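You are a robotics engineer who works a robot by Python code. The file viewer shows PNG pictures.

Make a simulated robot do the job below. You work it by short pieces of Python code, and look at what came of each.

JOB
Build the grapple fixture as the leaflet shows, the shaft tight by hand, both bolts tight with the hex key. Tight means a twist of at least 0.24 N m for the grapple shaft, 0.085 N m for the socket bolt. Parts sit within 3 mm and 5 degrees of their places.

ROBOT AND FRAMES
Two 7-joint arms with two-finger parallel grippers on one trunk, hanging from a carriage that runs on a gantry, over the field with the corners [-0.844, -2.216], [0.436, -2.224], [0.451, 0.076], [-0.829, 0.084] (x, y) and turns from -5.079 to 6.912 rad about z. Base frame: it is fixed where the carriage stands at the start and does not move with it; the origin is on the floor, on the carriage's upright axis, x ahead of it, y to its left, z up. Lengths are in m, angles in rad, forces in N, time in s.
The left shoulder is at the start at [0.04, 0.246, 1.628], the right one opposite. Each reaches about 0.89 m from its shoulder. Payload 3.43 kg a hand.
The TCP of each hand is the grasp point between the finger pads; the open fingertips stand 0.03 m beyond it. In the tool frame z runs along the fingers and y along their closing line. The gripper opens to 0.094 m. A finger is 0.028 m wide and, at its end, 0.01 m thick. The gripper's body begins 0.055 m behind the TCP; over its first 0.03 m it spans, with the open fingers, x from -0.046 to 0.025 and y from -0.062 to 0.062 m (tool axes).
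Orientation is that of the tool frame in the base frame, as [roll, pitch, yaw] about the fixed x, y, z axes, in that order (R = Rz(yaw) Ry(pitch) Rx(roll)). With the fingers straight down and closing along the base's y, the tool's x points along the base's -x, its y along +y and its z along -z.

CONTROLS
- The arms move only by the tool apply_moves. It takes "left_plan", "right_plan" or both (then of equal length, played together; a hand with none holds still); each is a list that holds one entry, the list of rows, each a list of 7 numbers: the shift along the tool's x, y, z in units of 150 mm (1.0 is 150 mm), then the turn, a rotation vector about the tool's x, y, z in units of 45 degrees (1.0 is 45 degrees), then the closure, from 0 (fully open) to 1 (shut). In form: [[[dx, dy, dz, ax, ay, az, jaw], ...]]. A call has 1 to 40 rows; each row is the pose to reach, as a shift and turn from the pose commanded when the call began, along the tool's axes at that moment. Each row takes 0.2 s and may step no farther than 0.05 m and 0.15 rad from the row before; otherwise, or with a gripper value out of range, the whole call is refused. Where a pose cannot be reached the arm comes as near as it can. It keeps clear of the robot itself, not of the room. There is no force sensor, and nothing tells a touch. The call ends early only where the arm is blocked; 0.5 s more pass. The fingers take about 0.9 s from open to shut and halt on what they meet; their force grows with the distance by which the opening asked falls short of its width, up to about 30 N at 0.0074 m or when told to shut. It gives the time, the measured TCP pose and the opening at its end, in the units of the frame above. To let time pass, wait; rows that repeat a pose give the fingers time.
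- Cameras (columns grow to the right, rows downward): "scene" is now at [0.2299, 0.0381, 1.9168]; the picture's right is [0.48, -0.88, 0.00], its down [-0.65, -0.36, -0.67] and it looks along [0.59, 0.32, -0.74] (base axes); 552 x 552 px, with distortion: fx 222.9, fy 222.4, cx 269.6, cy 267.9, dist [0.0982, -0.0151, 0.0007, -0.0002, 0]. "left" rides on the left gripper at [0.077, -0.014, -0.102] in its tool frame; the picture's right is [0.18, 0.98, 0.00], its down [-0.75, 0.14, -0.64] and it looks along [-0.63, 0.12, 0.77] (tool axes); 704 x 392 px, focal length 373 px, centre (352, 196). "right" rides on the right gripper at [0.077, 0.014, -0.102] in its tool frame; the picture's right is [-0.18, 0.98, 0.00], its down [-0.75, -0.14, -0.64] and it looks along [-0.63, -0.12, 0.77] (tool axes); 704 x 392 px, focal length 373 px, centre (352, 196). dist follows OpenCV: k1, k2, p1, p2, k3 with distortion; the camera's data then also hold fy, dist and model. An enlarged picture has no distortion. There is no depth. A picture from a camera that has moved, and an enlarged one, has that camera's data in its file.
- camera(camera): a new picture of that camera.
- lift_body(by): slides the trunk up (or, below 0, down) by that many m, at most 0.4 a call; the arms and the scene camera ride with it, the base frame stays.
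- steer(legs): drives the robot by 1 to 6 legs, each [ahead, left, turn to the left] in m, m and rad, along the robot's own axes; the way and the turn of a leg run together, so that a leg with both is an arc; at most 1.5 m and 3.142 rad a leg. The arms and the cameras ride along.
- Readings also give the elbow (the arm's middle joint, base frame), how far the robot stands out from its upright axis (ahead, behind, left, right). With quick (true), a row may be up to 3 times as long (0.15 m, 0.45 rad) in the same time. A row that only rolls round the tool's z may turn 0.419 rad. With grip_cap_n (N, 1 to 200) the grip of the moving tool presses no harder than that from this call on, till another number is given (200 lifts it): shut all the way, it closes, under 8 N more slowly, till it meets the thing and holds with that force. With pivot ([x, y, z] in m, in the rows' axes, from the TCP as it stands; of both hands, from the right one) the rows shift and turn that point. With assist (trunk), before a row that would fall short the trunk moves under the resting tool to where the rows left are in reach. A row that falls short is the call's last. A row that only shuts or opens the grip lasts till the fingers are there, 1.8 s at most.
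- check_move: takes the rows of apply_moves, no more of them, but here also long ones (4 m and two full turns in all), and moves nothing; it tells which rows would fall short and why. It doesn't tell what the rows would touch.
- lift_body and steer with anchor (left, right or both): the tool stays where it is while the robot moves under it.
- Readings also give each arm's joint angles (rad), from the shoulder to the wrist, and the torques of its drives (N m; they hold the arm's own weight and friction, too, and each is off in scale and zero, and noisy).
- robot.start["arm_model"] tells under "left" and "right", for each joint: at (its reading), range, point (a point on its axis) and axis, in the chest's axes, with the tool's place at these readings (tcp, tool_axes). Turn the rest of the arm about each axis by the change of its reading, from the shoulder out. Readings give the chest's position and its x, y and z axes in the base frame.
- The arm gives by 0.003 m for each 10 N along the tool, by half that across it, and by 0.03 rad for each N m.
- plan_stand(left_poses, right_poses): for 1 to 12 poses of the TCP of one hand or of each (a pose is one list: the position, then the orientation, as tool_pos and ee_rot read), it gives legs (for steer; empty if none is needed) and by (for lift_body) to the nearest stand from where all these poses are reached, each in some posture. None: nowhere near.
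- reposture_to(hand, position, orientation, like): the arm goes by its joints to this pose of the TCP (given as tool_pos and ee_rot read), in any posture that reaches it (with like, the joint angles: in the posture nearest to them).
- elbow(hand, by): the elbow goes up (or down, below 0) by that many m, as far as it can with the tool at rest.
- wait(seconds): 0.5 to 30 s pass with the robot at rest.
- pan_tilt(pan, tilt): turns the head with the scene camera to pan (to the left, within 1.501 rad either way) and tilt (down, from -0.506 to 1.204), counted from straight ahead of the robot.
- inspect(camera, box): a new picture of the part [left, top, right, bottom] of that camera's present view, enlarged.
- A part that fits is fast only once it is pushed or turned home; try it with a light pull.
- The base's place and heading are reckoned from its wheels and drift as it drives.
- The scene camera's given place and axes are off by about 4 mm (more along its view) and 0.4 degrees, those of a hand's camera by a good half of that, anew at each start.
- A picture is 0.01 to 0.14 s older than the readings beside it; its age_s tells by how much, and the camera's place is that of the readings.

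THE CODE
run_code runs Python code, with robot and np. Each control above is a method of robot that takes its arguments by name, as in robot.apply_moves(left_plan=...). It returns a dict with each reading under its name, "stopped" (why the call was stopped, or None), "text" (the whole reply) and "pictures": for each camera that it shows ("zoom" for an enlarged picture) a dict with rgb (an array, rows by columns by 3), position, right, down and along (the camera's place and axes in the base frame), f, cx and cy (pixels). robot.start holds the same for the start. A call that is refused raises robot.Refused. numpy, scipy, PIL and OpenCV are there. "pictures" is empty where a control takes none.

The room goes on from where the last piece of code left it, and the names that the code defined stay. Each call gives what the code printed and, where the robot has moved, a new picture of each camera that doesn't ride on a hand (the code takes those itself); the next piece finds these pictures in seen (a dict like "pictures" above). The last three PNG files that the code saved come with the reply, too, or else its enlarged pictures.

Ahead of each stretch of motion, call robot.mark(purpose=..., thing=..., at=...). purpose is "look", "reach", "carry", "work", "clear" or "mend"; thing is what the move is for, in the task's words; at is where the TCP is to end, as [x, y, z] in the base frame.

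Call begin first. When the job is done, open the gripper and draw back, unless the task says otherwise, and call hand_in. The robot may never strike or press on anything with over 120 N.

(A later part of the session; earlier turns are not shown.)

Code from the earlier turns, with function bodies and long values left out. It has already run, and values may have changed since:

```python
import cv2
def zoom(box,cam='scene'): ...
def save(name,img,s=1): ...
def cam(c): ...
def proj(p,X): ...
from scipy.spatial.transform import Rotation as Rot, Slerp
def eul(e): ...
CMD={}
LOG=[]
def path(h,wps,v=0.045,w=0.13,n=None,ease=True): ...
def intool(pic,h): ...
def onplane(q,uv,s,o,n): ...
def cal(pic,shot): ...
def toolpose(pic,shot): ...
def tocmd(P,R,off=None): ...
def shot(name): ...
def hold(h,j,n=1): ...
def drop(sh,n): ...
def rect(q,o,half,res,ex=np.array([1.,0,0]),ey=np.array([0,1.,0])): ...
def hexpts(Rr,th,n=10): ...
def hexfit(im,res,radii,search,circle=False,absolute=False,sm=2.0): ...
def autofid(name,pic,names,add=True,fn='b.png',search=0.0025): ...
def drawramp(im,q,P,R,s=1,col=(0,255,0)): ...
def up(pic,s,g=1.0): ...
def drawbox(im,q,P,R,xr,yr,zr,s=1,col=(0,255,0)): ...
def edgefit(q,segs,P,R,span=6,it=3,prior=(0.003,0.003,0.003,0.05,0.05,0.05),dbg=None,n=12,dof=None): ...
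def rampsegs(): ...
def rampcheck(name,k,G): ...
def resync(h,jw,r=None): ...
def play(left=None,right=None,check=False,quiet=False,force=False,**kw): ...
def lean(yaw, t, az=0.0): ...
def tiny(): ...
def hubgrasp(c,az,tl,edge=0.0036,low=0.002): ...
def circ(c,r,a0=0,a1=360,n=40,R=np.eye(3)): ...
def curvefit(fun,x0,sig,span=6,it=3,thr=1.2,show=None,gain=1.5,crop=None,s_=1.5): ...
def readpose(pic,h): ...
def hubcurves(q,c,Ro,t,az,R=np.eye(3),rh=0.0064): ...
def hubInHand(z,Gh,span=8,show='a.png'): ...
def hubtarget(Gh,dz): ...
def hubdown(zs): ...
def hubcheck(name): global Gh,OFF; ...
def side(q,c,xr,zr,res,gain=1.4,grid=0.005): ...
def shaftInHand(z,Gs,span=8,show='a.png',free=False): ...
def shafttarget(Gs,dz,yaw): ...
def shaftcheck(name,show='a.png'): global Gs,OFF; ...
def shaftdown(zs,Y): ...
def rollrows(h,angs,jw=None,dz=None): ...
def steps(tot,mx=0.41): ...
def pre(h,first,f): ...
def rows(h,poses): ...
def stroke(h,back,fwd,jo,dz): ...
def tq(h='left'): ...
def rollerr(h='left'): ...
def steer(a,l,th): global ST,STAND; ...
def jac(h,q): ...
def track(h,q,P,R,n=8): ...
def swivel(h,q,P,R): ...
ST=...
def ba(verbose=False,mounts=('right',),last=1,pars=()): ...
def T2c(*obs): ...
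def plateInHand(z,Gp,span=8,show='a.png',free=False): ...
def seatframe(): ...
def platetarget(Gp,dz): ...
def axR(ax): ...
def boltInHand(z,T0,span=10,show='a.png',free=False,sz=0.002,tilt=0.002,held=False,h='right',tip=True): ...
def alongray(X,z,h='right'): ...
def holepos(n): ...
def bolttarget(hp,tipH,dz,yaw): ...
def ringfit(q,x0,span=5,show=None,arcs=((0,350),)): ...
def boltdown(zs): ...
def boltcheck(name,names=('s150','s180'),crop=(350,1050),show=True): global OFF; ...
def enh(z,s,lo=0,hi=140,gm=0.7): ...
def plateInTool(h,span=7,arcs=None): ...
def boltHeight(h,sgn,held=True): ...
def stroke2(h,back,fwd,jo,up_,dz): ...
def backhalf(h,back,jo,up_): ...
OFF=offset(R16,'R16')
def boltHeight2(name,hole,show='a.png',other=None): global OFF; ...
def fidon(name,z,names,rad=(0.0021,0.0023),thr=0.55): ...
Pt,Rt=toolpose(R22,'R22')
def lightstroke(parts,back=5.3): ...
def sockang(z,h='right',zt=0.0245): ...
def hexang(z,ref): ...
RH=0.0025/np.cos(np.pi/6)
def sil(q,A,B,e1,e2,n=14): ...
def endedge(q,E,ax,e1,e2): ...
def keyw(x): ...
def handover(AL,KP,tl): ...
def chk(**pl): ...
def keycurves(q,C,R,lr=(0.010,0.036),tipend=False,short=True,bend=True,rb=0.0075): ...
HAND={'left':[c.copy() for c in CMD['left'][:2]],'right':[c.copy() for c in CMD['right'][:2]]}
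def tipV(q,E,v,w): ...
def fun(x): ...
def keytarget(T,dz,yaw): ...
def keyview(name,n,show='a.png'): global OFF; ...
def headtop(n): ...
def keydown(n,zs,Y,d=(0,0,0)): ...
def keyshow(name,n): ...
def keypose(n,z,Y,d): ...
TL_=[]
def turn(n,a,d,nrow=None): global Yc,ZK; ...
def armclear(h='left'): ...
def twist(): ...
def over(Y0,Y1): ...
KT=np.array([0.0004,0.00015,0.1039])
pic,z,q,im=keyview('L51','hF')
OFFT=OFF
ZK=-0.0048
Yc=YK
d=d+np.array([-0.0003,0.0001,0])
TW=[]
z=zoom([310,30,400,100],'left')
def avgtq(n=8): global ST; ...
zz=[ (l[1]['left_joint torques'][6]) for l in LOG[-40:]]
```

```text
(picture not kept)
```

```python
for k in range(2):
    turn('hF',0.28,d); t_=twist(); TW.append(t_); print('  twist',t_)
    if tq()<-0.2: break
avgtq(2); print(twist())
armclear(); z=zoom([310,30,400,100],'left'); save('a.png',enh(z,1.2,hi=220))
```

```text
turned 2.22 tq -0.22 rollerr -7.7 gap 0.0046 q5,7 -1.07 -0.689 tau [20.57, -6.56, 3.59, 4.34]
  twist -18.5
[-0.12, -0.1] mean -0.110
-18.5
elbow [0.729 0.248 1.38 ] drum [0.956 0.143 1.246] wrist [0.946 0.111 1.175] dist 0.225
at 309 s; pictures: scene, a.png
```

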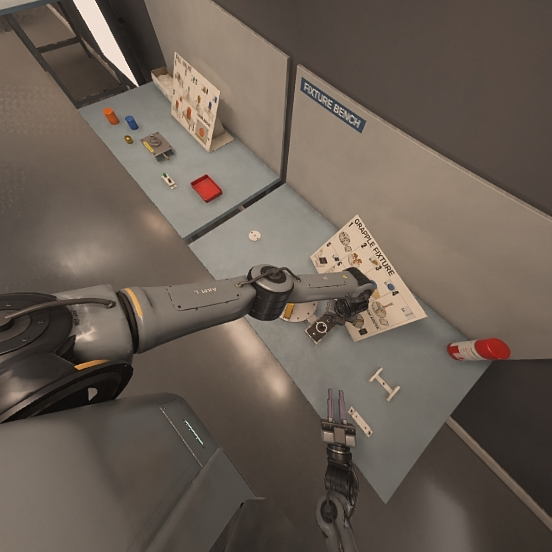

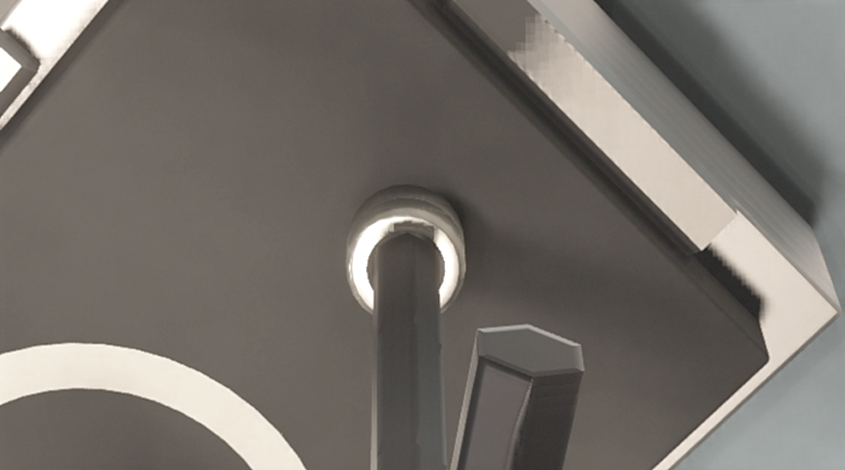

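```python
turn('hF',0.42,d); print('  twist',twist())
avgtq(4); print(twist())
armclear(); z=zoom([310,30,400,100],'left'); save('a.png',enh(z,1.2,hi=220))
```

```text
turned 2.64 tq -0.28 rollerr -6.7 gap 0.0047 q5,7 -1.073 -1.044 tau [20.96, -6.07, 3.15, 2.45]
  twist -27.6
[-0.14, -0.16, -0.19, -0.13] mean -0.155
-26.0
elbow [0.73  0.242 1.385] drum [0.956 0.135 1.249] wrist [0.947 0.112 1.175] dist 0.232
at 312 s; pictures: scene, a.png
```

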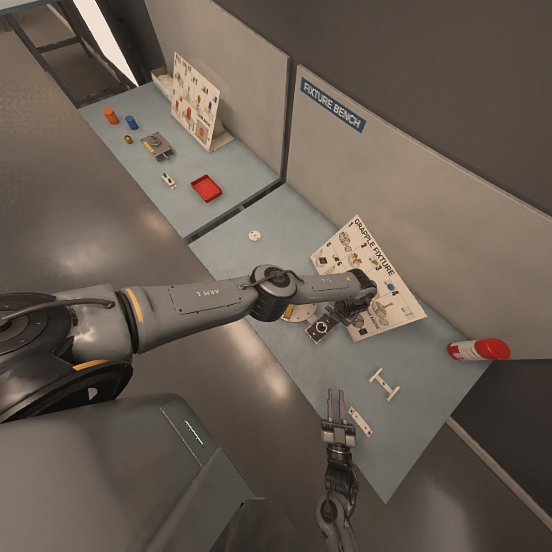

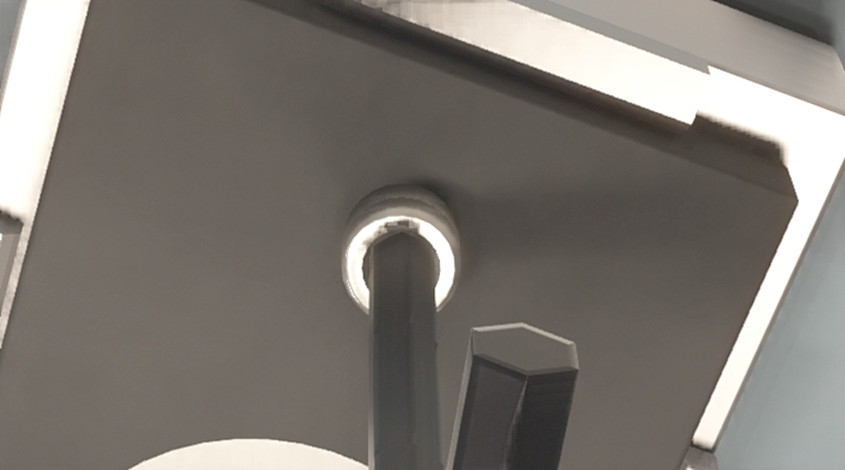

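```python
for i,(c,r) in enumerate(LOG):
    for h in ('left','right'):
        P=np.array(r[h+'_tool_pos'])
        if np.linalg.norm(P[:2]-[0.9087,0.281])<0.02 and 1.0<P[2]<1.13:
            R=c[h][1]; e=Rot.from_matrix(R.T@eul(r[h+'_ee_rot'])).as_rotvec()[2]*1000
            print(i,h,r['time_s'],'z',P[2],'gap',r[h+'_finger_gap'],'q7',r[h+'_joint angles'][6],'yaw %.2f'%np.arctan2(-R[1,0],-R[0,0]),'rollerr %.1f'%e,'tq',r[h+'_joint torques'][6])
tiny()
```

```text
25 left 73.4 z 1.1022 gap 0.0305 q7 1.487 yaw -2.18 rollerr -3.6 tq -0.05
26 left 74.2 z 1.0927 gap 0.0305 q7 1.506 yaw -2.18 rollerr -4.2 tq 0.03
27 left 75.1 z 1.0848 gap 0.0305 q7 1.515 yaw -2.19 rollerr -6.5 tq 0.03
28 left 75.8 z 1.0823 gap 0.0305 q7 1.517 yaw -2.19 rollerr -5.0 tq 0.0
29 left 76.5 z 1.0802 gap 0.0305 q7 1.52 yaw -2.19 rollerr -5.6 tq 0.09
30 left 79.9 z 1.0792 gap 0.0305 q7 -2.494 yaw -0.00 rollerr 3.6 tq -0.04
31 left 88.0 z 1.0773 gap 0.0305 q7 -2.489 yaw -0.00 rollerr -0.4 tq -0.03
32 left 95.7 z 1.0762 gap 0.0306 q7 -2.492 yaw -0.00 rollerr 2.6 tq 0.04
33 left 103.8 z 1.0748 gap 0.0309 q7 -2.491 yaw -0.00 rollerr -3.4 tq 0.07
34 left 109.8 z 1.0752 gap 0.0307 q7 1.082 yaw -2.69 rollerr 2.4 tq 0.01
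35 left 110.5 z 1.0751 gap 0.0307 q7 0.517 yaw 3.00 rollerr -2.6 tq -0.02
36 left 111.4 z 1.0749 gap 0.0307 q7 -0.089 yaw 2.40 rollerr 6.4 tq -0.06
37 left 112.2 z 1.0748 gap 0.0308 q7 -0.686 yaw 1.80 rollerr -1.6 tq -0.06
38 left 113.1 z 1.0737 gap 0.0308 q7 -1.292 yaw 1.20 rollerr 4.4 tq 0.05
39 left 113.9 z 1.0736 gap 0.0308 q7 -1.89 yaw 0.60 rollerr 1.4 tq -0.06
40 left 114.8 z 1.0735 gap 0.0308 q7 -2.491 yaw -0.00 rollerr 4.6 tq -0.11
41 left 115.6 z 1.0734 gap 0.0308 q7 -2.84 yaw -0.35 rollerr -1.4 tq -0.25
42 left 118.9 z 1.0734 gap 0.0304 q7 -1.859 yaw 0.75 rollerr -4.6 tq 0.05
43 left 119.4 z 1.0734 gap 0.0304 q7 -2.026 yaw 0.55 rollerr -7.6 tq -0.25
44 left 120.0 z 1.0733 gap 0.0304 q7 -2.201 yaw 0.35 rollerr -8.6 tq -0.37
45 left 120.5 z 1.0733 gap 0.0304 q7 -2.372 yaw 0.15 rollerr -12.6 tq -0.45
at 312 s; pictures: t.png
```

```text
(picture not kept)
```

```python
print(twist(),rollerr())
turn('hF',0.025,d); print('  twist',twist())
avgtq(5); print(twist(),rollerr()); tiny()
```

```text
-26.0 -7.7
turned 2.67 tq -0.25 rollerr -6.7 gap 0.0047 q5,7 -1.073 -1.059 tau [20.17, -5.02, 3.44, 2.27]
  twist -28.2
[-0.2, -0.17, -0.14, -0.15, -0.2] mean -0.172
-23.3 -4.7
at 315 s; pictures: scene, t.png
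```

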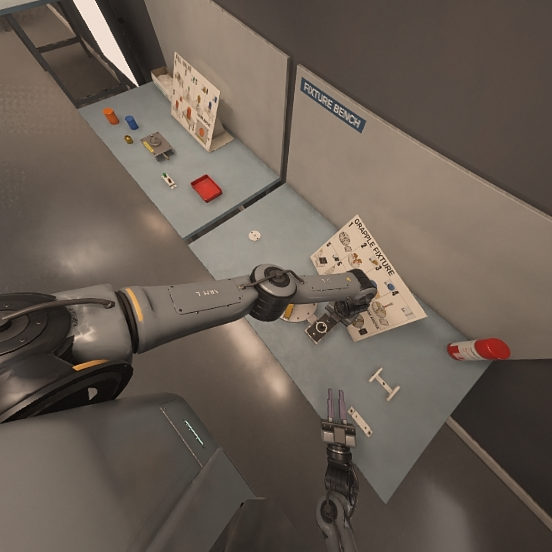

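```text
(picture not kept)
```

```python
Yu=Yc+0.055; dN=np.array([0.0001,-0.0001,0]); YN=-3.595+np.pi
out=[keypose('hF',ZK,Yu,d),keypose('hF',ZK+0.002,Yu,d),keypose('hF',0.002,Yu,d),keypose('hF',0.012,Yu,d)]
A=headtop('hF')+d; B=headtop('hN')+dN
w=[tocmd(*keytarget(A+(B-A)*f,z,Yu+(YN-Yu)*g),off=OFFT)+(1.0,) for f,z,g in [(0.05,0.046,0.22),(0.5,0.056,0.5),(0.95,0.046,0.76),(1,0.012,0.95),(1,0.003,1)]]
pl=pre('left',out,lambda:path('left',w,w=0.145))
tips=np.array([P+OFFT[0]+R@KT for P,R,j in pl]); dpost=np.linalg.norm(tips[:,:2]-[0.9075,0.111],axis=1)
print(len(pl),[(round(float(a),3),round(float(b),3)) for a,b in zip(dpost,tips[:,2]) if a<0.025],chk(left=pl))
robot.mark(purpose='carry',thing='hex key to the near socket bolt',at=[float(x) for x in pl[-1][0]])
play(pl); armclear()
pic,z=keyshow('L54','hN'); print(twist())
q=cal(z,'L54'); save('b.png',np.clip(rect(q,headtop('hN'),0.008,0.00003)*1.5,0,255))
```

```text
23 [(0.021, 0.937), (0.011, 0.939), (0.002, 0.94), (0.006, 0.94), (0.016, 0.938)] every row is in reach
left cmd [0.8648 0.1118 0.9903] read-cmd mm [-1.1  1.3  0.4] mrad [-4.  0. -2.] gap 0.0046 
   q [0.74, 0.07, -1.208, 1.04, -1.253, -0.82, 1.665] tau [18.65, -5.11, 5.72, 5.9, -0.05, -0.05, -0.03] elbow [0.6851, 0.3376, 1.3147]
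t 320.4 stopped None chest [0.4384, 0.0682, 1.5606]
elbow [0.685 0.34  1.317] drum [0.892 0.163 1.235] wrist [0.863 0.114 1.182] dist 0.199
s150 0.97 [-0.5   0.45  2.3 ] | s180 0.98 [-0.55  0.55  2.3 ] | s210 0.98 [-0.6   0.65  2.3 ] | s270 0.44 [0.9 0.  2.4] | s300 0.96 [-0.6  0.7  2.3] | 
true-cmd [-0.1 -0.2  1. ] [-3.5 -0.4 -2.8]
tip rel head [-0.64 -0.34  3.51] yaw -26.1
-8.3
at 320 s; pictures: scene, a.png, b.png
```

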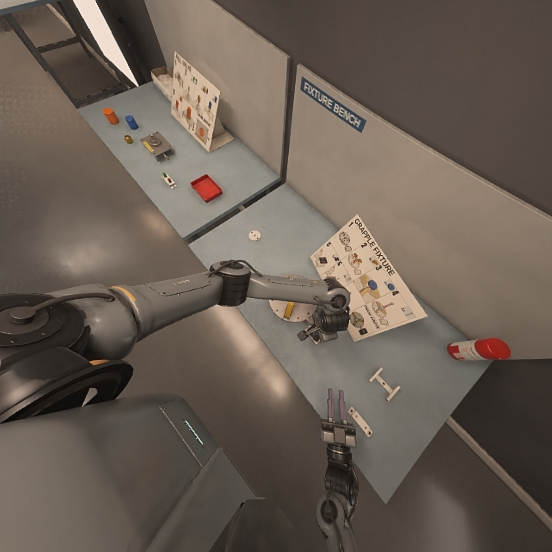

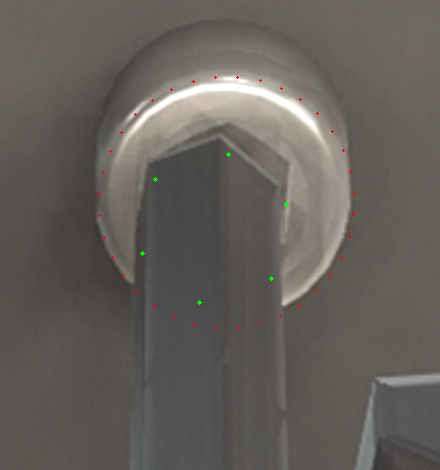

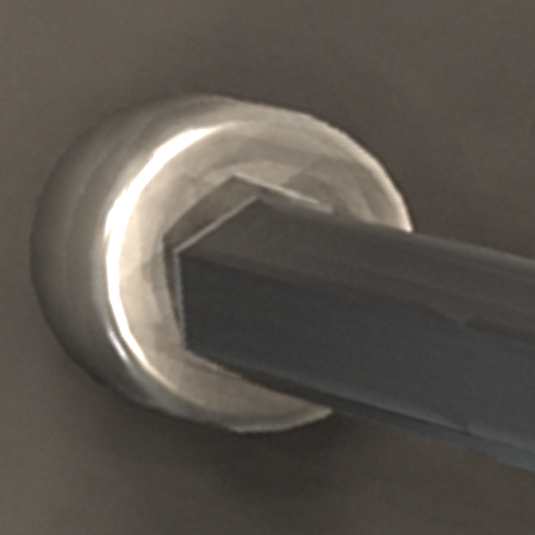

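```python
z2=zoom([325,40,385,100],'left'); qt=intool(z2,'left'); a=enh(z2,2,hi=200)
for u in proj(qt,np.array([KT+RH*np.array([np.cos(k*np.pi/3),np.sin(k*np.pi/3),0]) for k in range(6)]))*2: cv2.circle(a,(int(u[0]),int(u[1])),2,(0,255,0),-1)
for u in [(830,508),(925,502),(1026,543),(1030,590),(932,600),(828,556),(696,313),(633,336),(747,356)]: cv2.circle(a,u,3,(255,0,0),-1)
save('a.png',a)
```

```text
at 320 s; pictures: a.png
```

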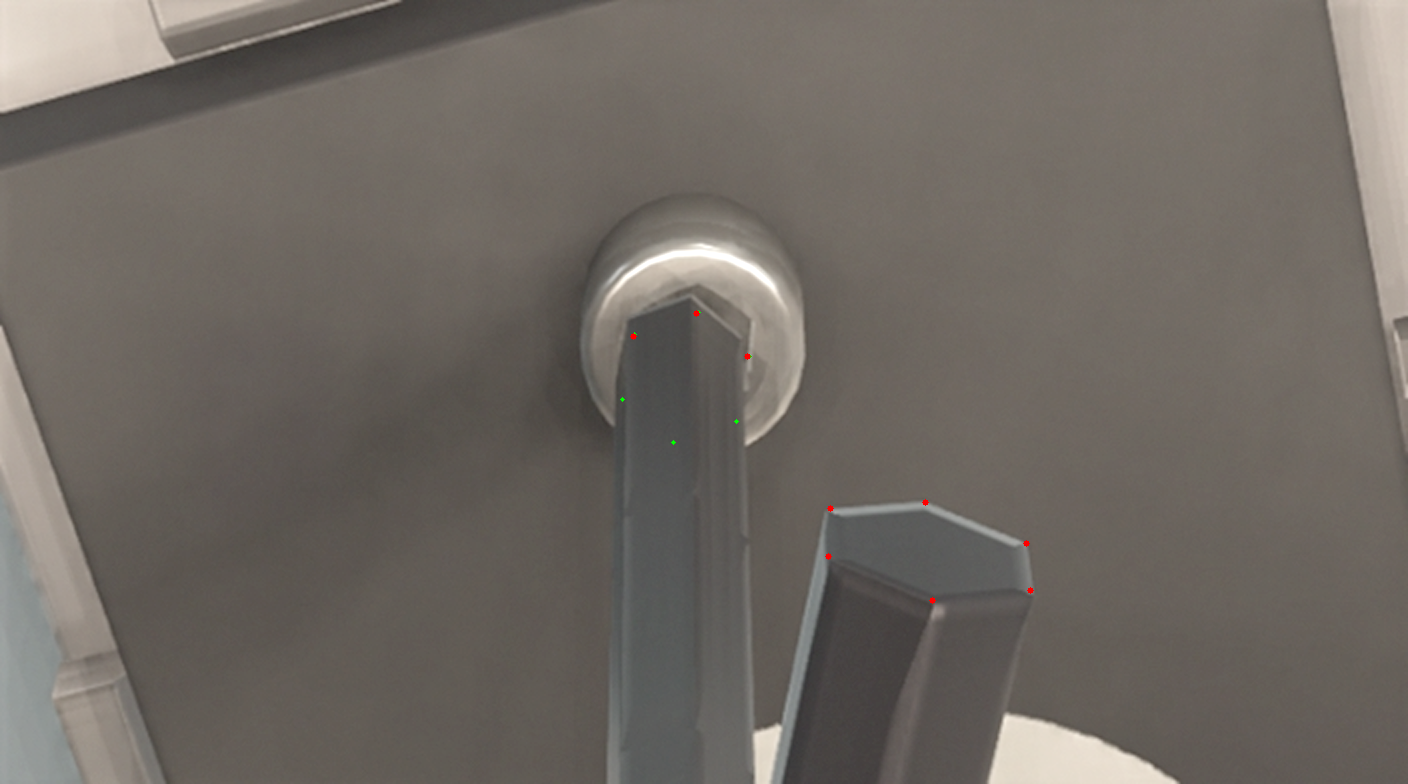

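```python
v=onplane(qt,np.array([691,296])/2,0.1039) if True else None
print(v)
KT=np.array([v[0]-RH,v[1],0.1039]); print(KT)
q=cal(z2,'L54'); im=rect(q,headtop('hN'),0.005,0.00001).astype(float)
im=np.clip((im-40)/(170-40),0,1)*255
save('b.png',im)
Pt,Rt=toolpose(pic,'L54'); print((Pt+Rt@KT-headtop('hN'))*1000)
```

```text
Traceback (most recent call last):
  File "code146", line 2, in <module>
    v=onplane(qt,np.array([691,296])/2,0.1039) if True else None
      ~~~~~~~^^^^^^^^^^^^^^^^^^^^^^^^^^^^^^^^^
TypeError: onplane() missing 2 required positional arguments: 'o' and 'n'
at 320 s; pictures: none, as the robot has not moved
```

```python
def rayz(q,uv,zz):
    dr=np.array(q['along'])+np.array(q['right'])*(uv[0]-q['cx'])/q['f']+np.array(q['down'])*(uv[1]-q['cy'])/q['f']
    o=np.array(q['position']); return o+dr*(zz-o[2])/dr[2]
v=rayz(qt,np.array([691,296])/2,0.1039); print(v,proj(qt,v)*2)
KT=np.array([v[0]-RH,v[1],0.1039]); print(KT)
q=cal(z2,'L54'); im=rect(q,headtop('hN'),0.005,0.00001).astype(float)
im=np.clip((im-40)/(170-40),0,1)*255
save('b.png',im)
Pt,Rt=toolpose(pic,'L54'); print((Pt+Rt@KT-headtop('hN'))*1000)
```

```text
[ 0.00392209 -0.00029873  0.1039    ] [[691. 296.]]
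[ 0.00103534 -0.00029873  0.1039    ]
[-1.40886593 -0.46264432  3.50406504]
at 320 s; pictures: b.png
```

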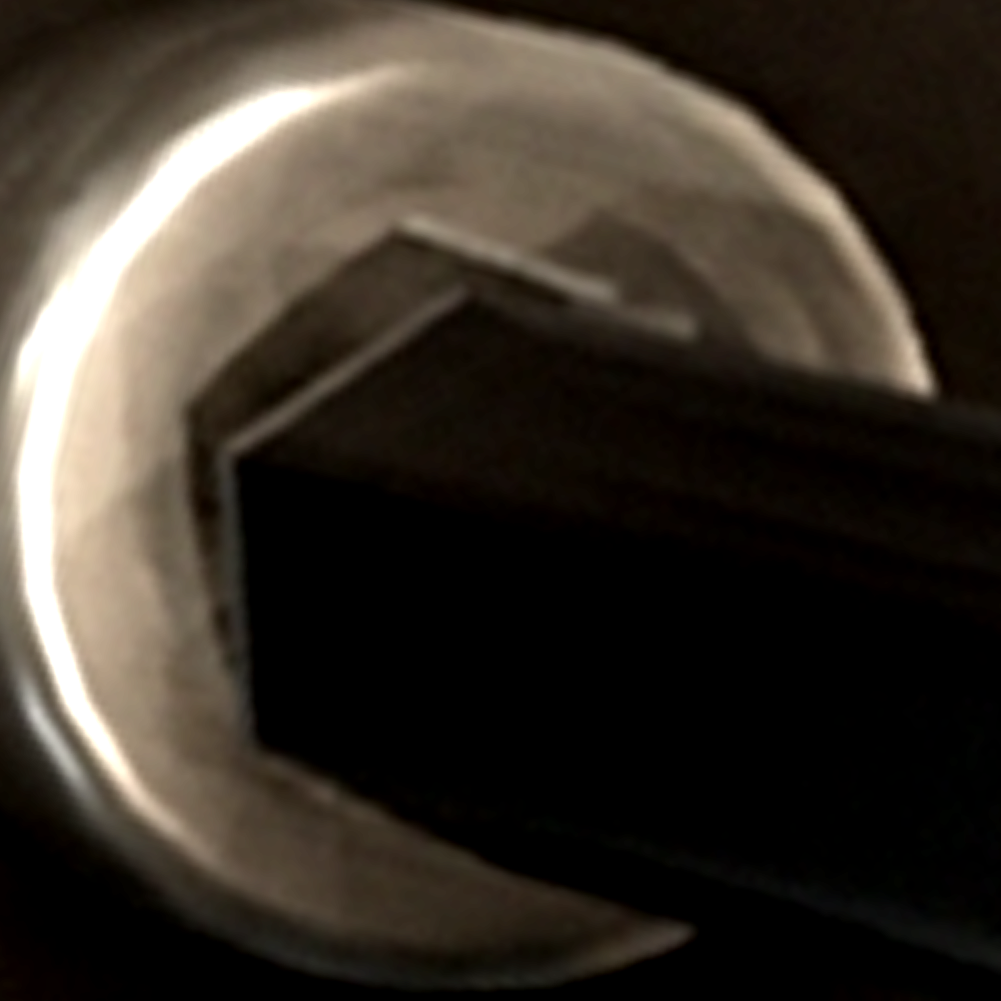

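```python
OFFT=OFF; YK=np.radians(-20.3); d=np.array([-0.00038,-0.00013,0])
play([keypose('hN',0.0012,YK,d)])
pic,z=keyshow('L55','hN')
```

```text
left cmd [0.8651 0.1119 0.988 ] read-cmd mm [-0.4  2.  -0.7] mrad [-6. -7. -2.] gap 0.0046 
   q [0.724, 0.068, -1.187, 1.04, -1.236, -0.85, 1.74] tau [17.73, -5.12, 5.89, 5.84, -0.13, -0.01, 0.03] elbow [0.6813, 0.3392, 1.3116]
t 321.1 stopped None chest [0.4385, 0.0682, 1.5606]
s150 0.97 [-1.05  0.4   2.3 ] | s180 0.97 [-1.2   0.55  2.3 ] | s210 0.99 [-1.4  0.6  2.3] | s270 0.28 [-0.35  1.45  2.2 ] | s300 0.96 [-1.65  0.4   2.3 ] | 
true-cmd [ 0.9 -0.1  1.1] [-3.2 -3.  -1.3]
tip rel head [ 0.91 -0.04  1.34] yaw -20.2
at 321 s; pictures: scene, a.png
```

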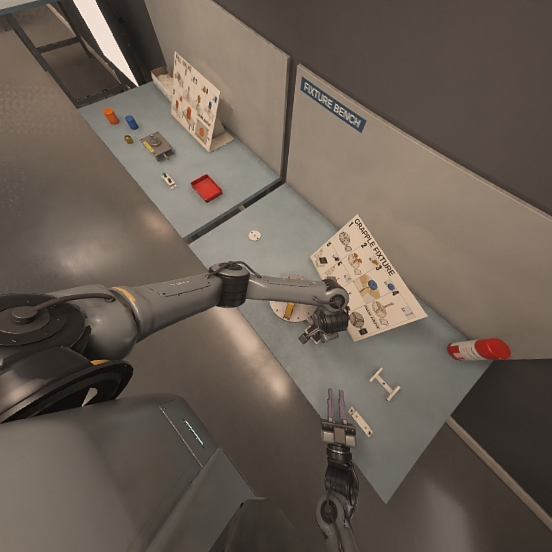

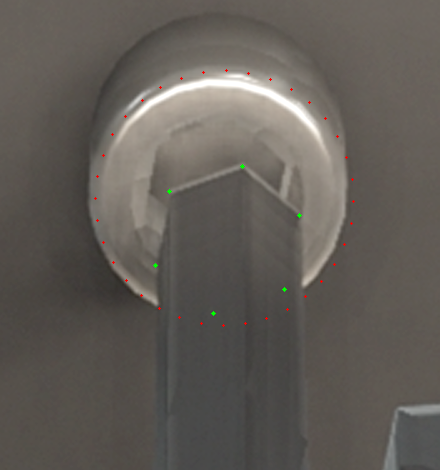

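```python
d=d+np.array([-0.0008,-0.00015,0])
play([keypose('hN',0.0005,YK,d)])
pic,z=keyshow('L56','hN')
```

```text
left cmd [0.8643 0.1117 0.9873] read-cmd mm [0.1 1.7 1.1] mrad [-5. -5. -2.] gap 0.0046 
   q [0.723, 0.066, -1.187, 1.04, -1.236, -0.852, 1.74] tau [17.8, -4.99, 5.36, 6.16, -0.05, -0.12, 0.03] elbow [0.6826, 0.3386, 1.3077]
t 321.5 stopped None chest [0.4384, 0.0681, 1.5606]
s150 0.97 [-1.3  0.4  2.3] | s180 0.97 [-1.6  0.5  2.3] | s210 0.99 [-1.9   0.45  2.3 ] | s270 0.34 [ 2.5 -0.3  2.2] | s300 0.96 [-2.05 -0.1   2.3 ] | 
true-cmd [ 1.  -1.   1.6] [-3.2 -3.  -2.2]
tip rel head [ 0.24 -1.02  1.13] yaw -20.3
at 322 s; pictures: scene, a.png
```

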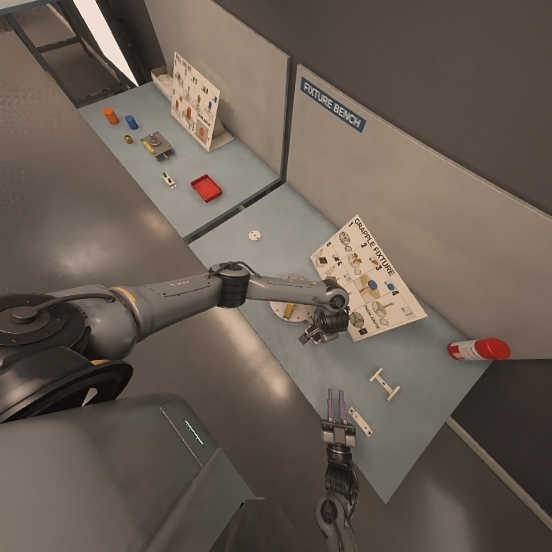

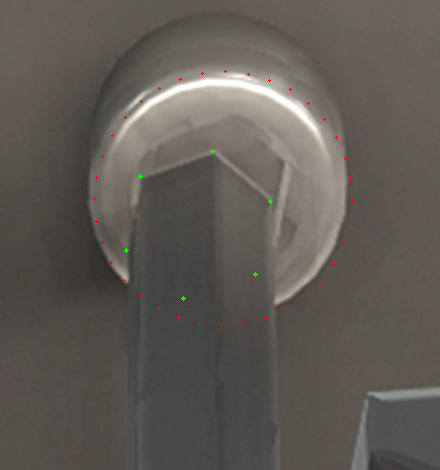

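```python
d=np.array([-0.00145,0.0003,0])
play([keypose('hN',zz,YK,d) for zz in (0.0002,-0.0012,-0.003)])
pic,z=keyshow('L57','hN')
```

```text
left cmd [0.8641 0.1123 0.9838] read-cmd mm [-0.3  1.7  0.7] mrad [-4. -8. -3.] gap 0.0046 
   q [0.719, 0.07, -1.192, 1.035, -1.22, -0.848, 1.728] tau [17.85, -5.1, 5.35, 5.56, -0.16, -0.02, 0.0] elbow [0.6802, 0.3383, 1.3112]
t 322.5 stopped None chest [0.4385, 0.0681, 1.5606]
s150 0.97 [-2.05  0.5   2.3 ] | s180 0.98 [-2.3   0.65  2.3 ] | s210 0.96 [-2.5  0.7  2.3] | s270 0.31 [-1.45  0.6   2.4 ] | s300 0.46 [-2.5  0.4  2.2] | 
true-cmd [ 0.8 -1.   1.4] [-2.8 -4.  -2.8]
tip rel head [-0.14 -0.44 -2.62] yaw -20.3
at 323 s; pictures: scene, a.png
```

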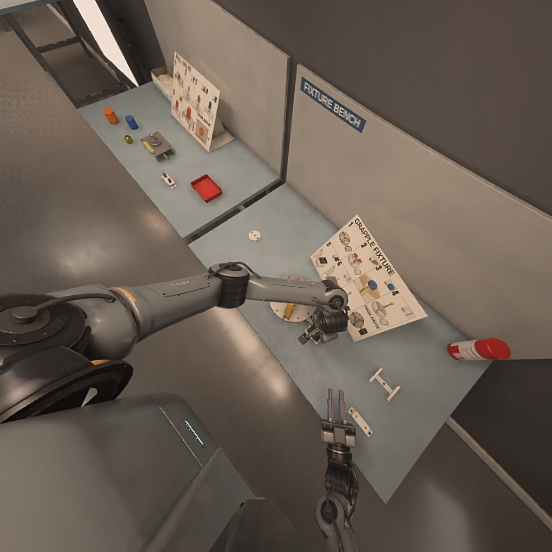

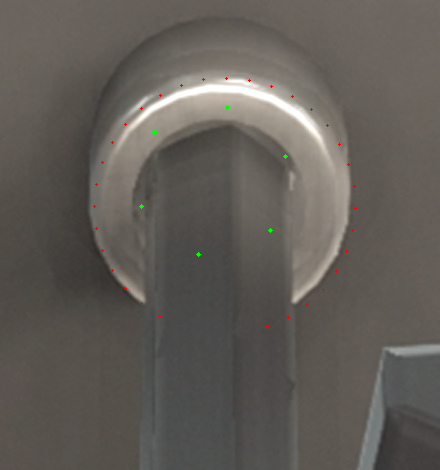

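```python
ZK=-0.0048; Yc=YK; TL_.clear()
robot.mark(purpose='work',thing='near socket bolt, tightened with the hex key',at=[float(x) for x in keypose('hN',ZK,YK,d)[0]])
pl=[keypose('hN',ZK,YK,d)]
for k in range(3):
    Yc-=0.14; pl.append(keypose('hN',ZK,Yc,d))
play(pl); print('tq',tq(),'twist',twist(),rollerr())
z=zoom([310,30,400,100],'left'); save('a.png',enh(z,1.2,hi=220))
```

```text
left cmd [0.864  0.1124 0.982 ] read-cmd mm [-1.   1.3  1.6] mrad [-3. -8.  3.] gap 0.0046 
   q [0.784, 0.079, -1.321, 1.04, -1.199, -0.74, 1.391] tau [16.68, -4.59, 5.43, 5.58, -0.57, 0.14, -0.15] elbow [0.6908, 0.3452, 1.3256]
t 323.8 stopped None chest [0.4386, 0.0682, 1.5606]
tq -0.15 twist -21.2 -3.0
at 324 s; pictures: scene, a.png
```

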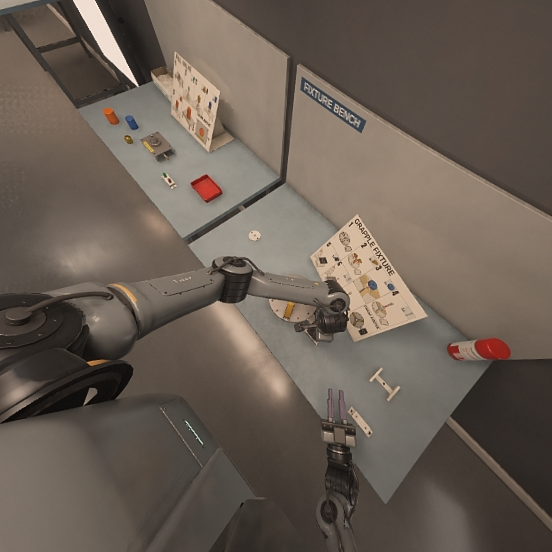

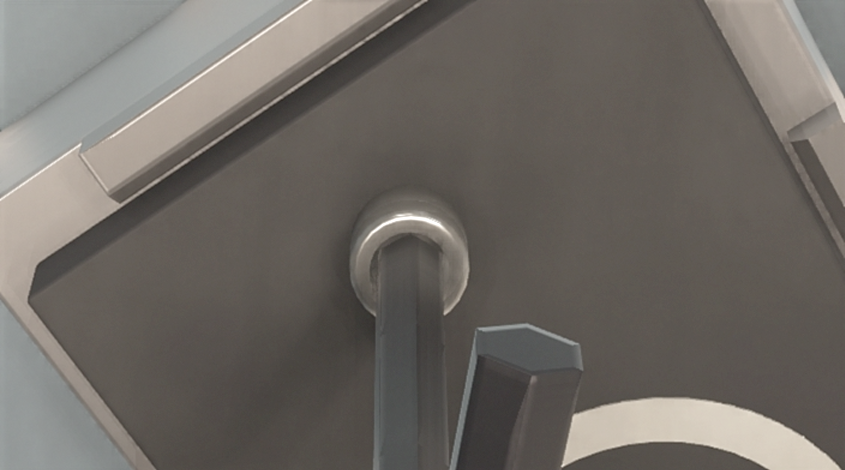

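```python
turn('hN',0.29,d); print('twist',twist())
avgtq(2); tiny()
```

```text
turned 0.71 tq -0.19 rollerr -10.0 gap 0.0046 q5,7 -1.19 1.154 tau [18.16, -5.53, 5.76, 5.41]
twist 1.9
[-0.22, -0.2] mean -0.210
at 326 s; pictures: scene, t.png
```

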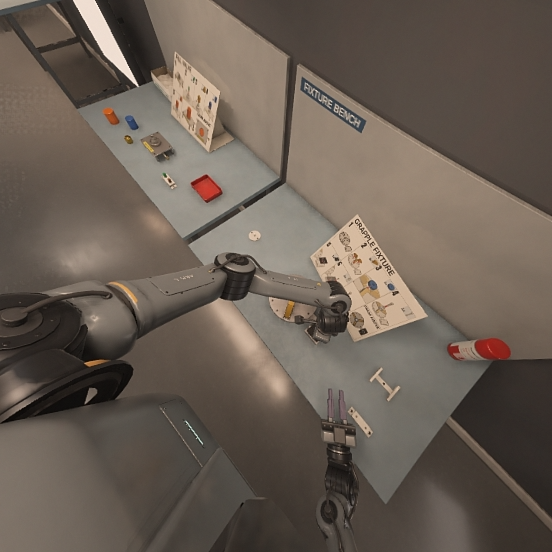

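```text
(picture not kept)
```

```python
z=zoom([310,30,420,150],'left'); save('c.png',enh(z,1.0,hi=220))
Yu=Yc+0.07
out=[keypose('hN',ZK,Yu,d),keypose('hN',ZK+0.002,Yu,d),keypose('hN',0.002,Yu,d),keypose('hN',0.014,Yu,d)]
PL,RL=HAND['left']; PR,RR=HAND['right']
mid=out[-1][0]+[-0.006,-0.012,0.025]
pl=pre('left',out,lambda:path('left',[(mid,out[-1][1],1.0),(PL,RL,1.0)],v=0.04))
pr=hold('right',CMD['right'][2],len(pl)-1)+path('right',[(PR,RR,None)],v=0.02)
print(len(pl),len(pr),chk(left=pl,right=pr)); print([ (p[0]-PL).round(3).tolist() for p in pl[-4:]],[(p[0]-PR).round(3).tolist() for p in pr[-5:]])
robot.mark(purpose='carry',thing='hex key, back to the right hand on the way to its rest',at=[float(x) for x in PL])
play(left=pl,right=pr)
l=cam('left'); r=cam('right'); save('l.png',up(l,1.5)); save('r.png',up(r,1.5))
```

```text
10 13 every row is in reach
[[0.042, 0.075, -0.006], [0.024, 0.043, -0.002], [0.008, 0.015, -0.0], [0.0, -0.0, 0.0]] [[-0.035, -0.035, 0.0], [-0.029, -0.029, 0.0], [-0.016, -0.016, 0.0], [-0.004, -0.004, 0.0], [0.0, 0.0, 0.0]]
left cmd [ 0.7944 -0.015   1.0466] read-cmd mm [-1.2  1.1  2.1] mrad [-1. -3. -4.] gap 0.0046 
   q [0.731, -0.054, -1.347, 1.304, -1.307, -0.911, 1.723] tau [15.8, -7.63, 6.26, 6.4, 0.22, -0.11, 0.0] elbow [0.6824, 0.2952, 1.3152]
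right cmd [ 0.7844 -0.0356  0.985 ] read-cmd mm [-1.   0.3 -1. ] mrad [-1.  3. -2.] gap 0.022 
   q [-0.126, 0.569, -1.061, 1.262, 0.628, 0.686, 0.456] tau [2.98, 2.03, 1.42, 5.7, 1.03, 0.73, -0.07] elbow [0.504, -0.3298, 1.2574]
t 328.6 stopped None chest [0.4384, 0.0681, 1.5609]
at 329 s; pictures: scene, c.png, l.png, r.png
```

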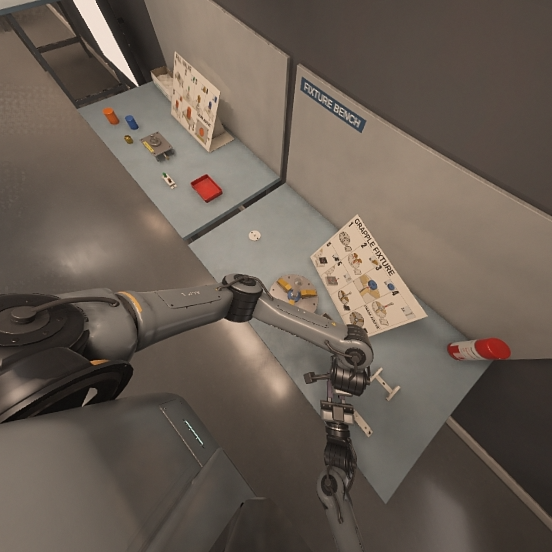

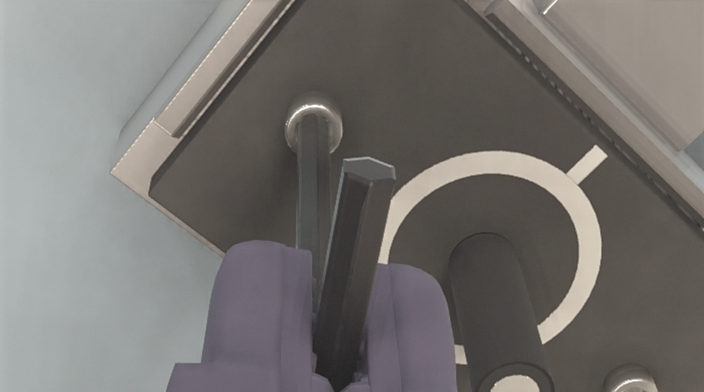

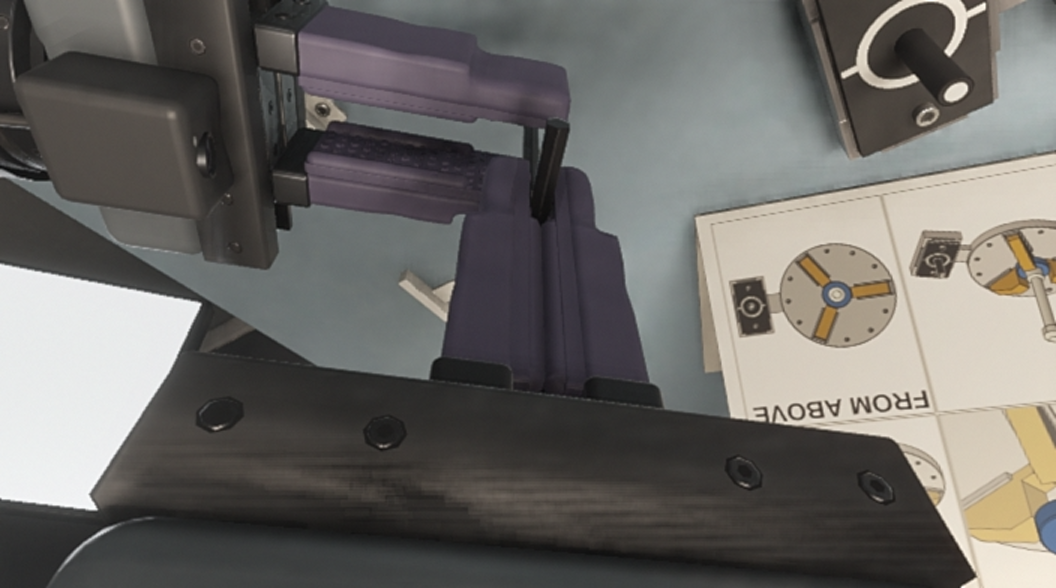

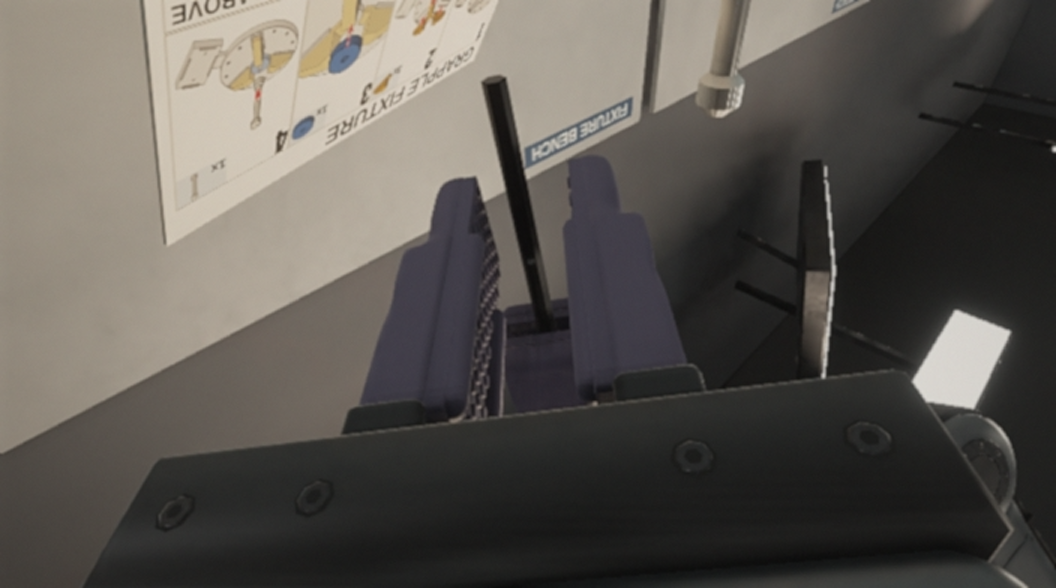

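```python
z=zoom([290,35,410,235],'right'); qt=intool(z,'right'); s=2; a=enh(z,s,hi=150)
for u in proj(qt,np.array([[x,0,0.022] for x in np.linspace(0.040,-0.03,15)]))*s: cv2.circle(a,(int(u[0]),int(u[1])),2,(0,255,0),-1)
save('a.png',a)
for i,(c,r) in enumerate(LOG):
    if 225<r['time_s']<290 and (r['right_finger_gap']<0.03) and r['right_tool_pos'][1]<0.0:
        print(i,r['time_s'],'R',c['right'][0].round(4),r['right_finger_gap'],r['right_joint angles'],'L',c['left'][0].round(4),r['left_finger_gap'],r['chest position'])
```

```text
79 258.7 R [ 0.9318 -0.1622  0.9065] 0.0195 [0.154, 0.099, 0.141, 1.314, -0.737, -1.456, 2.269] L [0.7785 0.6543 1.0116] 0.0456 [0.4375, 0.0683, 1.4888]
80 260.9 R [ 0.9305 -0.1627  0.8868] 0.0047 [0.154, 0.134, 0.077, 1.26, -0.679, -1.381, 2.272] L [0.7785 0.6543 1.0116] 0.0456 [0.4374, 0.0683, 1.4888]
81 262.3 R [ 0.9305 -0.1627  0.9568] 0.0049 [0.159, 0.143, 0.07, 1.251, -0.71, -1.372, 2.309] L [0.7785 0.6543 1.0816] 0.0456 [0.4383, 0.0681, 1.5609]
82 267.2 R [ 0.7844 -0.0356  0.985 ] 0.0049 [-0.134, 0.567, -1.04, 1.264, 0.607, 0.695, 0.44] L [ 0.7891 -0.0091  1.0868] 0.0 [0.4385, 0.0682, 1.5611]
83 268.1 R [ 0.7844 -0.0356  0.985 ] 0.0049 [-0.136, 0.567, -1.04, 1.264, 0.607, 0.693, 0.442] L [ 0.7904 -0.0104  1.075 ] 0.0258 [0.4384, 0.0681, 1.5611]
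84 269.6 R [ 0.7844 -0.0356  0.985 ] 0.0049 [-0.136, 0.567, -1.04, 1.264, 0.607, 0.693, 0.442] L [ 0.7931 -0.0149  1.0464] 0.0197 [0.4384, 0.0681, 1.5611]
85 270.3 R [ 0.7844 -0.0356  0.985 ] 0.0049 [-0.134, 0.567, -1.04, 1.264, 0.607, 0.693, 0.442] L [ 0.7944 -0.015   1.0466] 0.0046 [0.4384, 0.0682, 1.5611]
86 272.2 R [ 0.7491 -0.0709  0.985 ] 0.022 [-0.209, 0.632, -1.051, 1.292, 0.689, 0.744, 0.483] L [ 0.7944 -0.015   1.0466] 0.0046 [0.4385, 0.0682, 1.5608]
87 276.1 R [ 0.7491 -0.0709  0.985 ] 0.022 [-0.209, 0.63, -1.051, 1.288, 0.689, 0.745, 0.485] L [0.8658 0.1118 0.9985] 0.0046 [0.4384, 0.0682, 1.5612]
88 277.3 R [ 0.7491 -0.0709  0.985 ] 0.022 [-0.209, 0.63, -1.051, 1.288, 0.689, 0.745, 0.485] L [0.8656 0.1115 0.9889] 0.0046 [0.4384, 0.0681, 1.5611]
89 278.4 R [ 0.7491 -0.0709  0.985 ] 0.022 [-0.209, 0.63, -1.051, 1.288, 0.689, 0.745, 0.485] L [0.8654 0.112  0.9837] 0.0046 [0.4384, 0.0681, 1.5611]
90 278.9 R [ 0.7491 -0.0709  0.985 ] 0.022 [-0.209, 0.63, -1.051, 1.288, 0.689, 0.745, 0.485] L [0.8653 0.1119 0.9822] 0.0046 [0.4384, 0.0682, 1.5612]
91 279.9 R [ 0.7491 -0.0709  0.985 ] 0.022 [-0.209, 0.63, -1.051, 1.288, 0.689, 0.745, 0.485] L [0.8653 0.1118 0.9821] 0.0046 [0.4385, 0.0682, 1.5611]
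92 280.8 R [ 0.7491 -0.0709  0.985 ] 0.022 [-0.209, 0.63, -1.051, 1.288, 0.689, 0.745, 0.485] L [0.8653 0.1118 0.9821] 0.0046 [0.4385, 0.0682, 1.5611]
93 281.7 R [ 0.7491 -0.0709  0.985 ] 0.022 [-0.209, 0.63, -1.051, 1.288, 0.689, 0.745, 0.485] L [0.8652 0.1118 0.982 ] 0.0046 [0.4384, 0.0681, 1.5611]
94 282.7 R [ 0.7491 -0.0709  0.985 ] 0.022 [-0.209, 0.63, -1.051, 1.288, 0.689, 0.745, 0.485] L [0.8652 0.1118 0.9819] 0.0046 [0.4385, 0.0681, 1.5611]
95 283.5 R [ 0.7491 -0.0709  0.985 ] 0.022 [-0.209, 0.63, -1.051, 1.288, 0.689, 0.745, 0.485] L [0.8652 0.1118 0.9819] 0.0046 [0.4386, 0.0682, 1.5611]
96 284.4 R [ 0.7491 -0.0709  0.985 ] 0.022 [-0.209, 0.63, -1.049, 1.288, 0.689, 0.745, 0.485] L [0.8651 0.1118 0.9818] 0.0046 [0.4386, 0.0682, 1.5613]
97 285.4 R [ 0.7491 -0.0709  0.985 ] 0.022 [-0.209, 0.63, -1.049, 1.288, 0.689, 0.745, 0.485] L [0.8651 0.1118 0.9817] 0.0046 [0.4386, 0.0682, 1.5613]
98 286.6 R [ 0.7491 -0.0709  0.985 ] 0.022 [-0.209, 0.63, -1.049, 1.288, 0.689, 0.745, 0.485] L [0.8651 0.1119 0.9816] 0.0046 [0.4384, 0.0682, 1.5613]
99 287.4 R [ 0.7491 -0.0709  0.985 ] 0.022 [-0.209, 0.63, -1.049, 1.288, 0.689, 0.745, 0.485] L [0.8651 0.1119 0.9816] 0.0046 [0.4387, 0.0681, 1.5613]
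100 288.2 R [ 0.7491 -0.0709  0.985 ] 0.022 [-0.209, 0.63, -1.049, 1.288, 0.689, 0.745, 0.485] L [0.8651 0.1119 0.9815] 0.0046 [0.4387, 0.068, 1.5613]
101 288.9 R [ 0.7491 -0.0709  0.985 ] 0.022 [-0.209, 0.63, -1.049, 1.288, 0.689, 0.745, 0.485] L [0.8651 0.1119 0.9815] 0.0046 [0.4387, 0.068, 1.5613]
102 289.6 R [ 0.7491 -0.0709  0.985 ] 0.022 [-0.209, 0.63, -1.049, 1.288, 0.689, 0.745, 0.485] L [0.8652 0.1119 0.9815] 0.0046 [0.4386, 0.0682, 1.5613]
at 329 s; pictures: a.png
```

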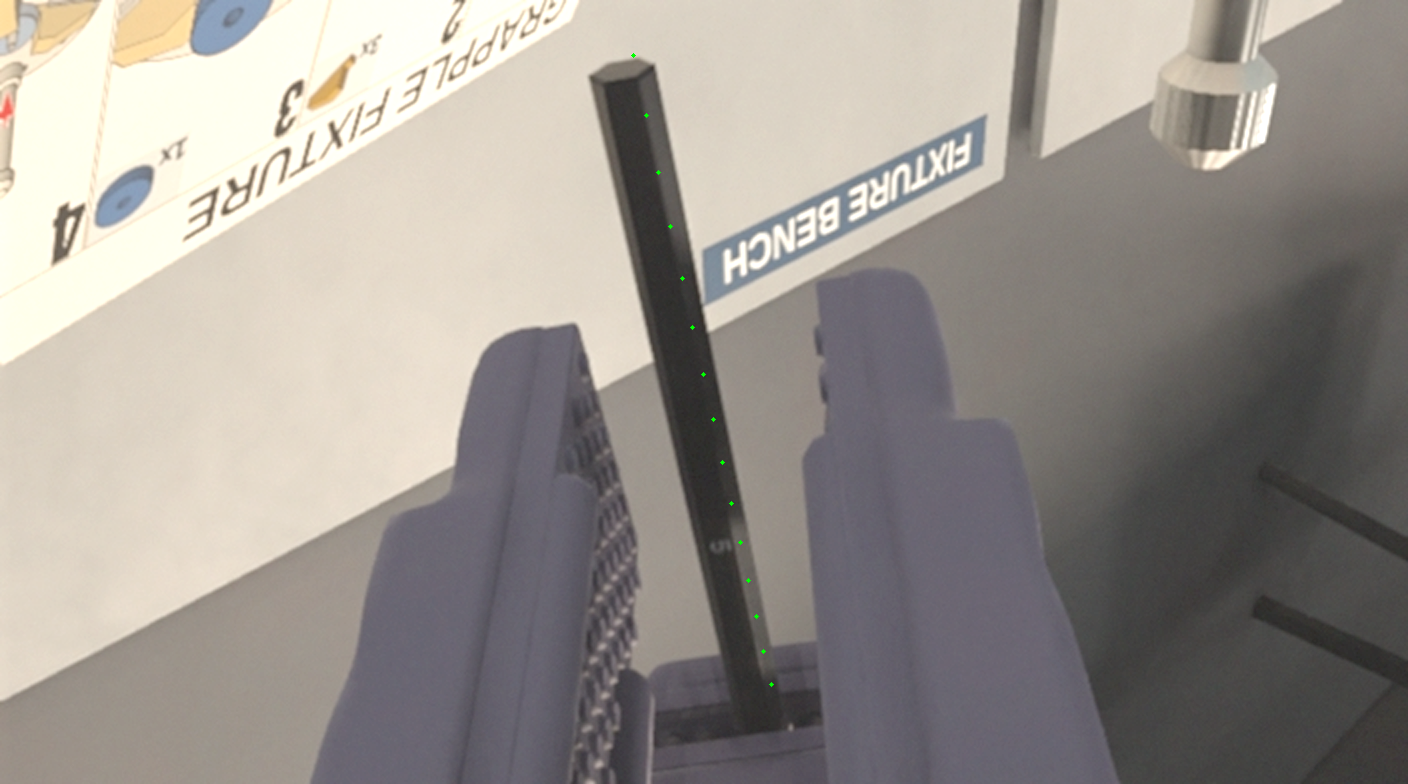

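```python
PR2=PR-RR[:,1]*0.001
robot.mark(purpose='reach',thing='hex key, taken over by the right hand',at=[float(x) for x in PR2])
play(right=[(PR2,RR,0.85),(PR2,RR,1.0)],grip_cap_n=20)
z=zoom([290,35,410,235],'right'); qt=intool(z,'right'); s=1.2; a=enh(z,s,hi=150)
for u in proj(qt,np.array([[x,0,0.022] for x in np.linspace(0.040,-0.03,15)]))*s: cv2.circle(a,(int(u[0]),int(u[1])),2,(0,255,0),-1)
save('a.png',a); l=zoom([250,20,420,160],'left'); save('l.png',enh(l,1.2,hi=200))
print(ST['left_finger_gap'],robot.start['left_tool_pos'],robot.start['right_tool_pos'],robot.start['chest position'])
```

```text
right cmd [ 0.7851 -0.0363  0.9851] read-cmd mm [-1.4 -0.9 -1.1] mrad [-1.  2. -4.] gap 0.005 
   q [-0.127, 0.571, -1.059, 1.262, 0.63, 0.688, 0.457] tau [2.23, 1.54, 0.33, 5.94, 0.88, 0.96, -0.32] elbow [0.5046, -0.3319, 1.2601]
t 330.4 stopped None chest [0.4384, 0.0682, 1.5609]
0.0046 [0.2616, 0.1852, 1.194] [0.4605, -0.0477, 1.149] [-0.0004, 0.0003, 1.6286]
at 330 s; pictures: scene, a.png, l.png
```

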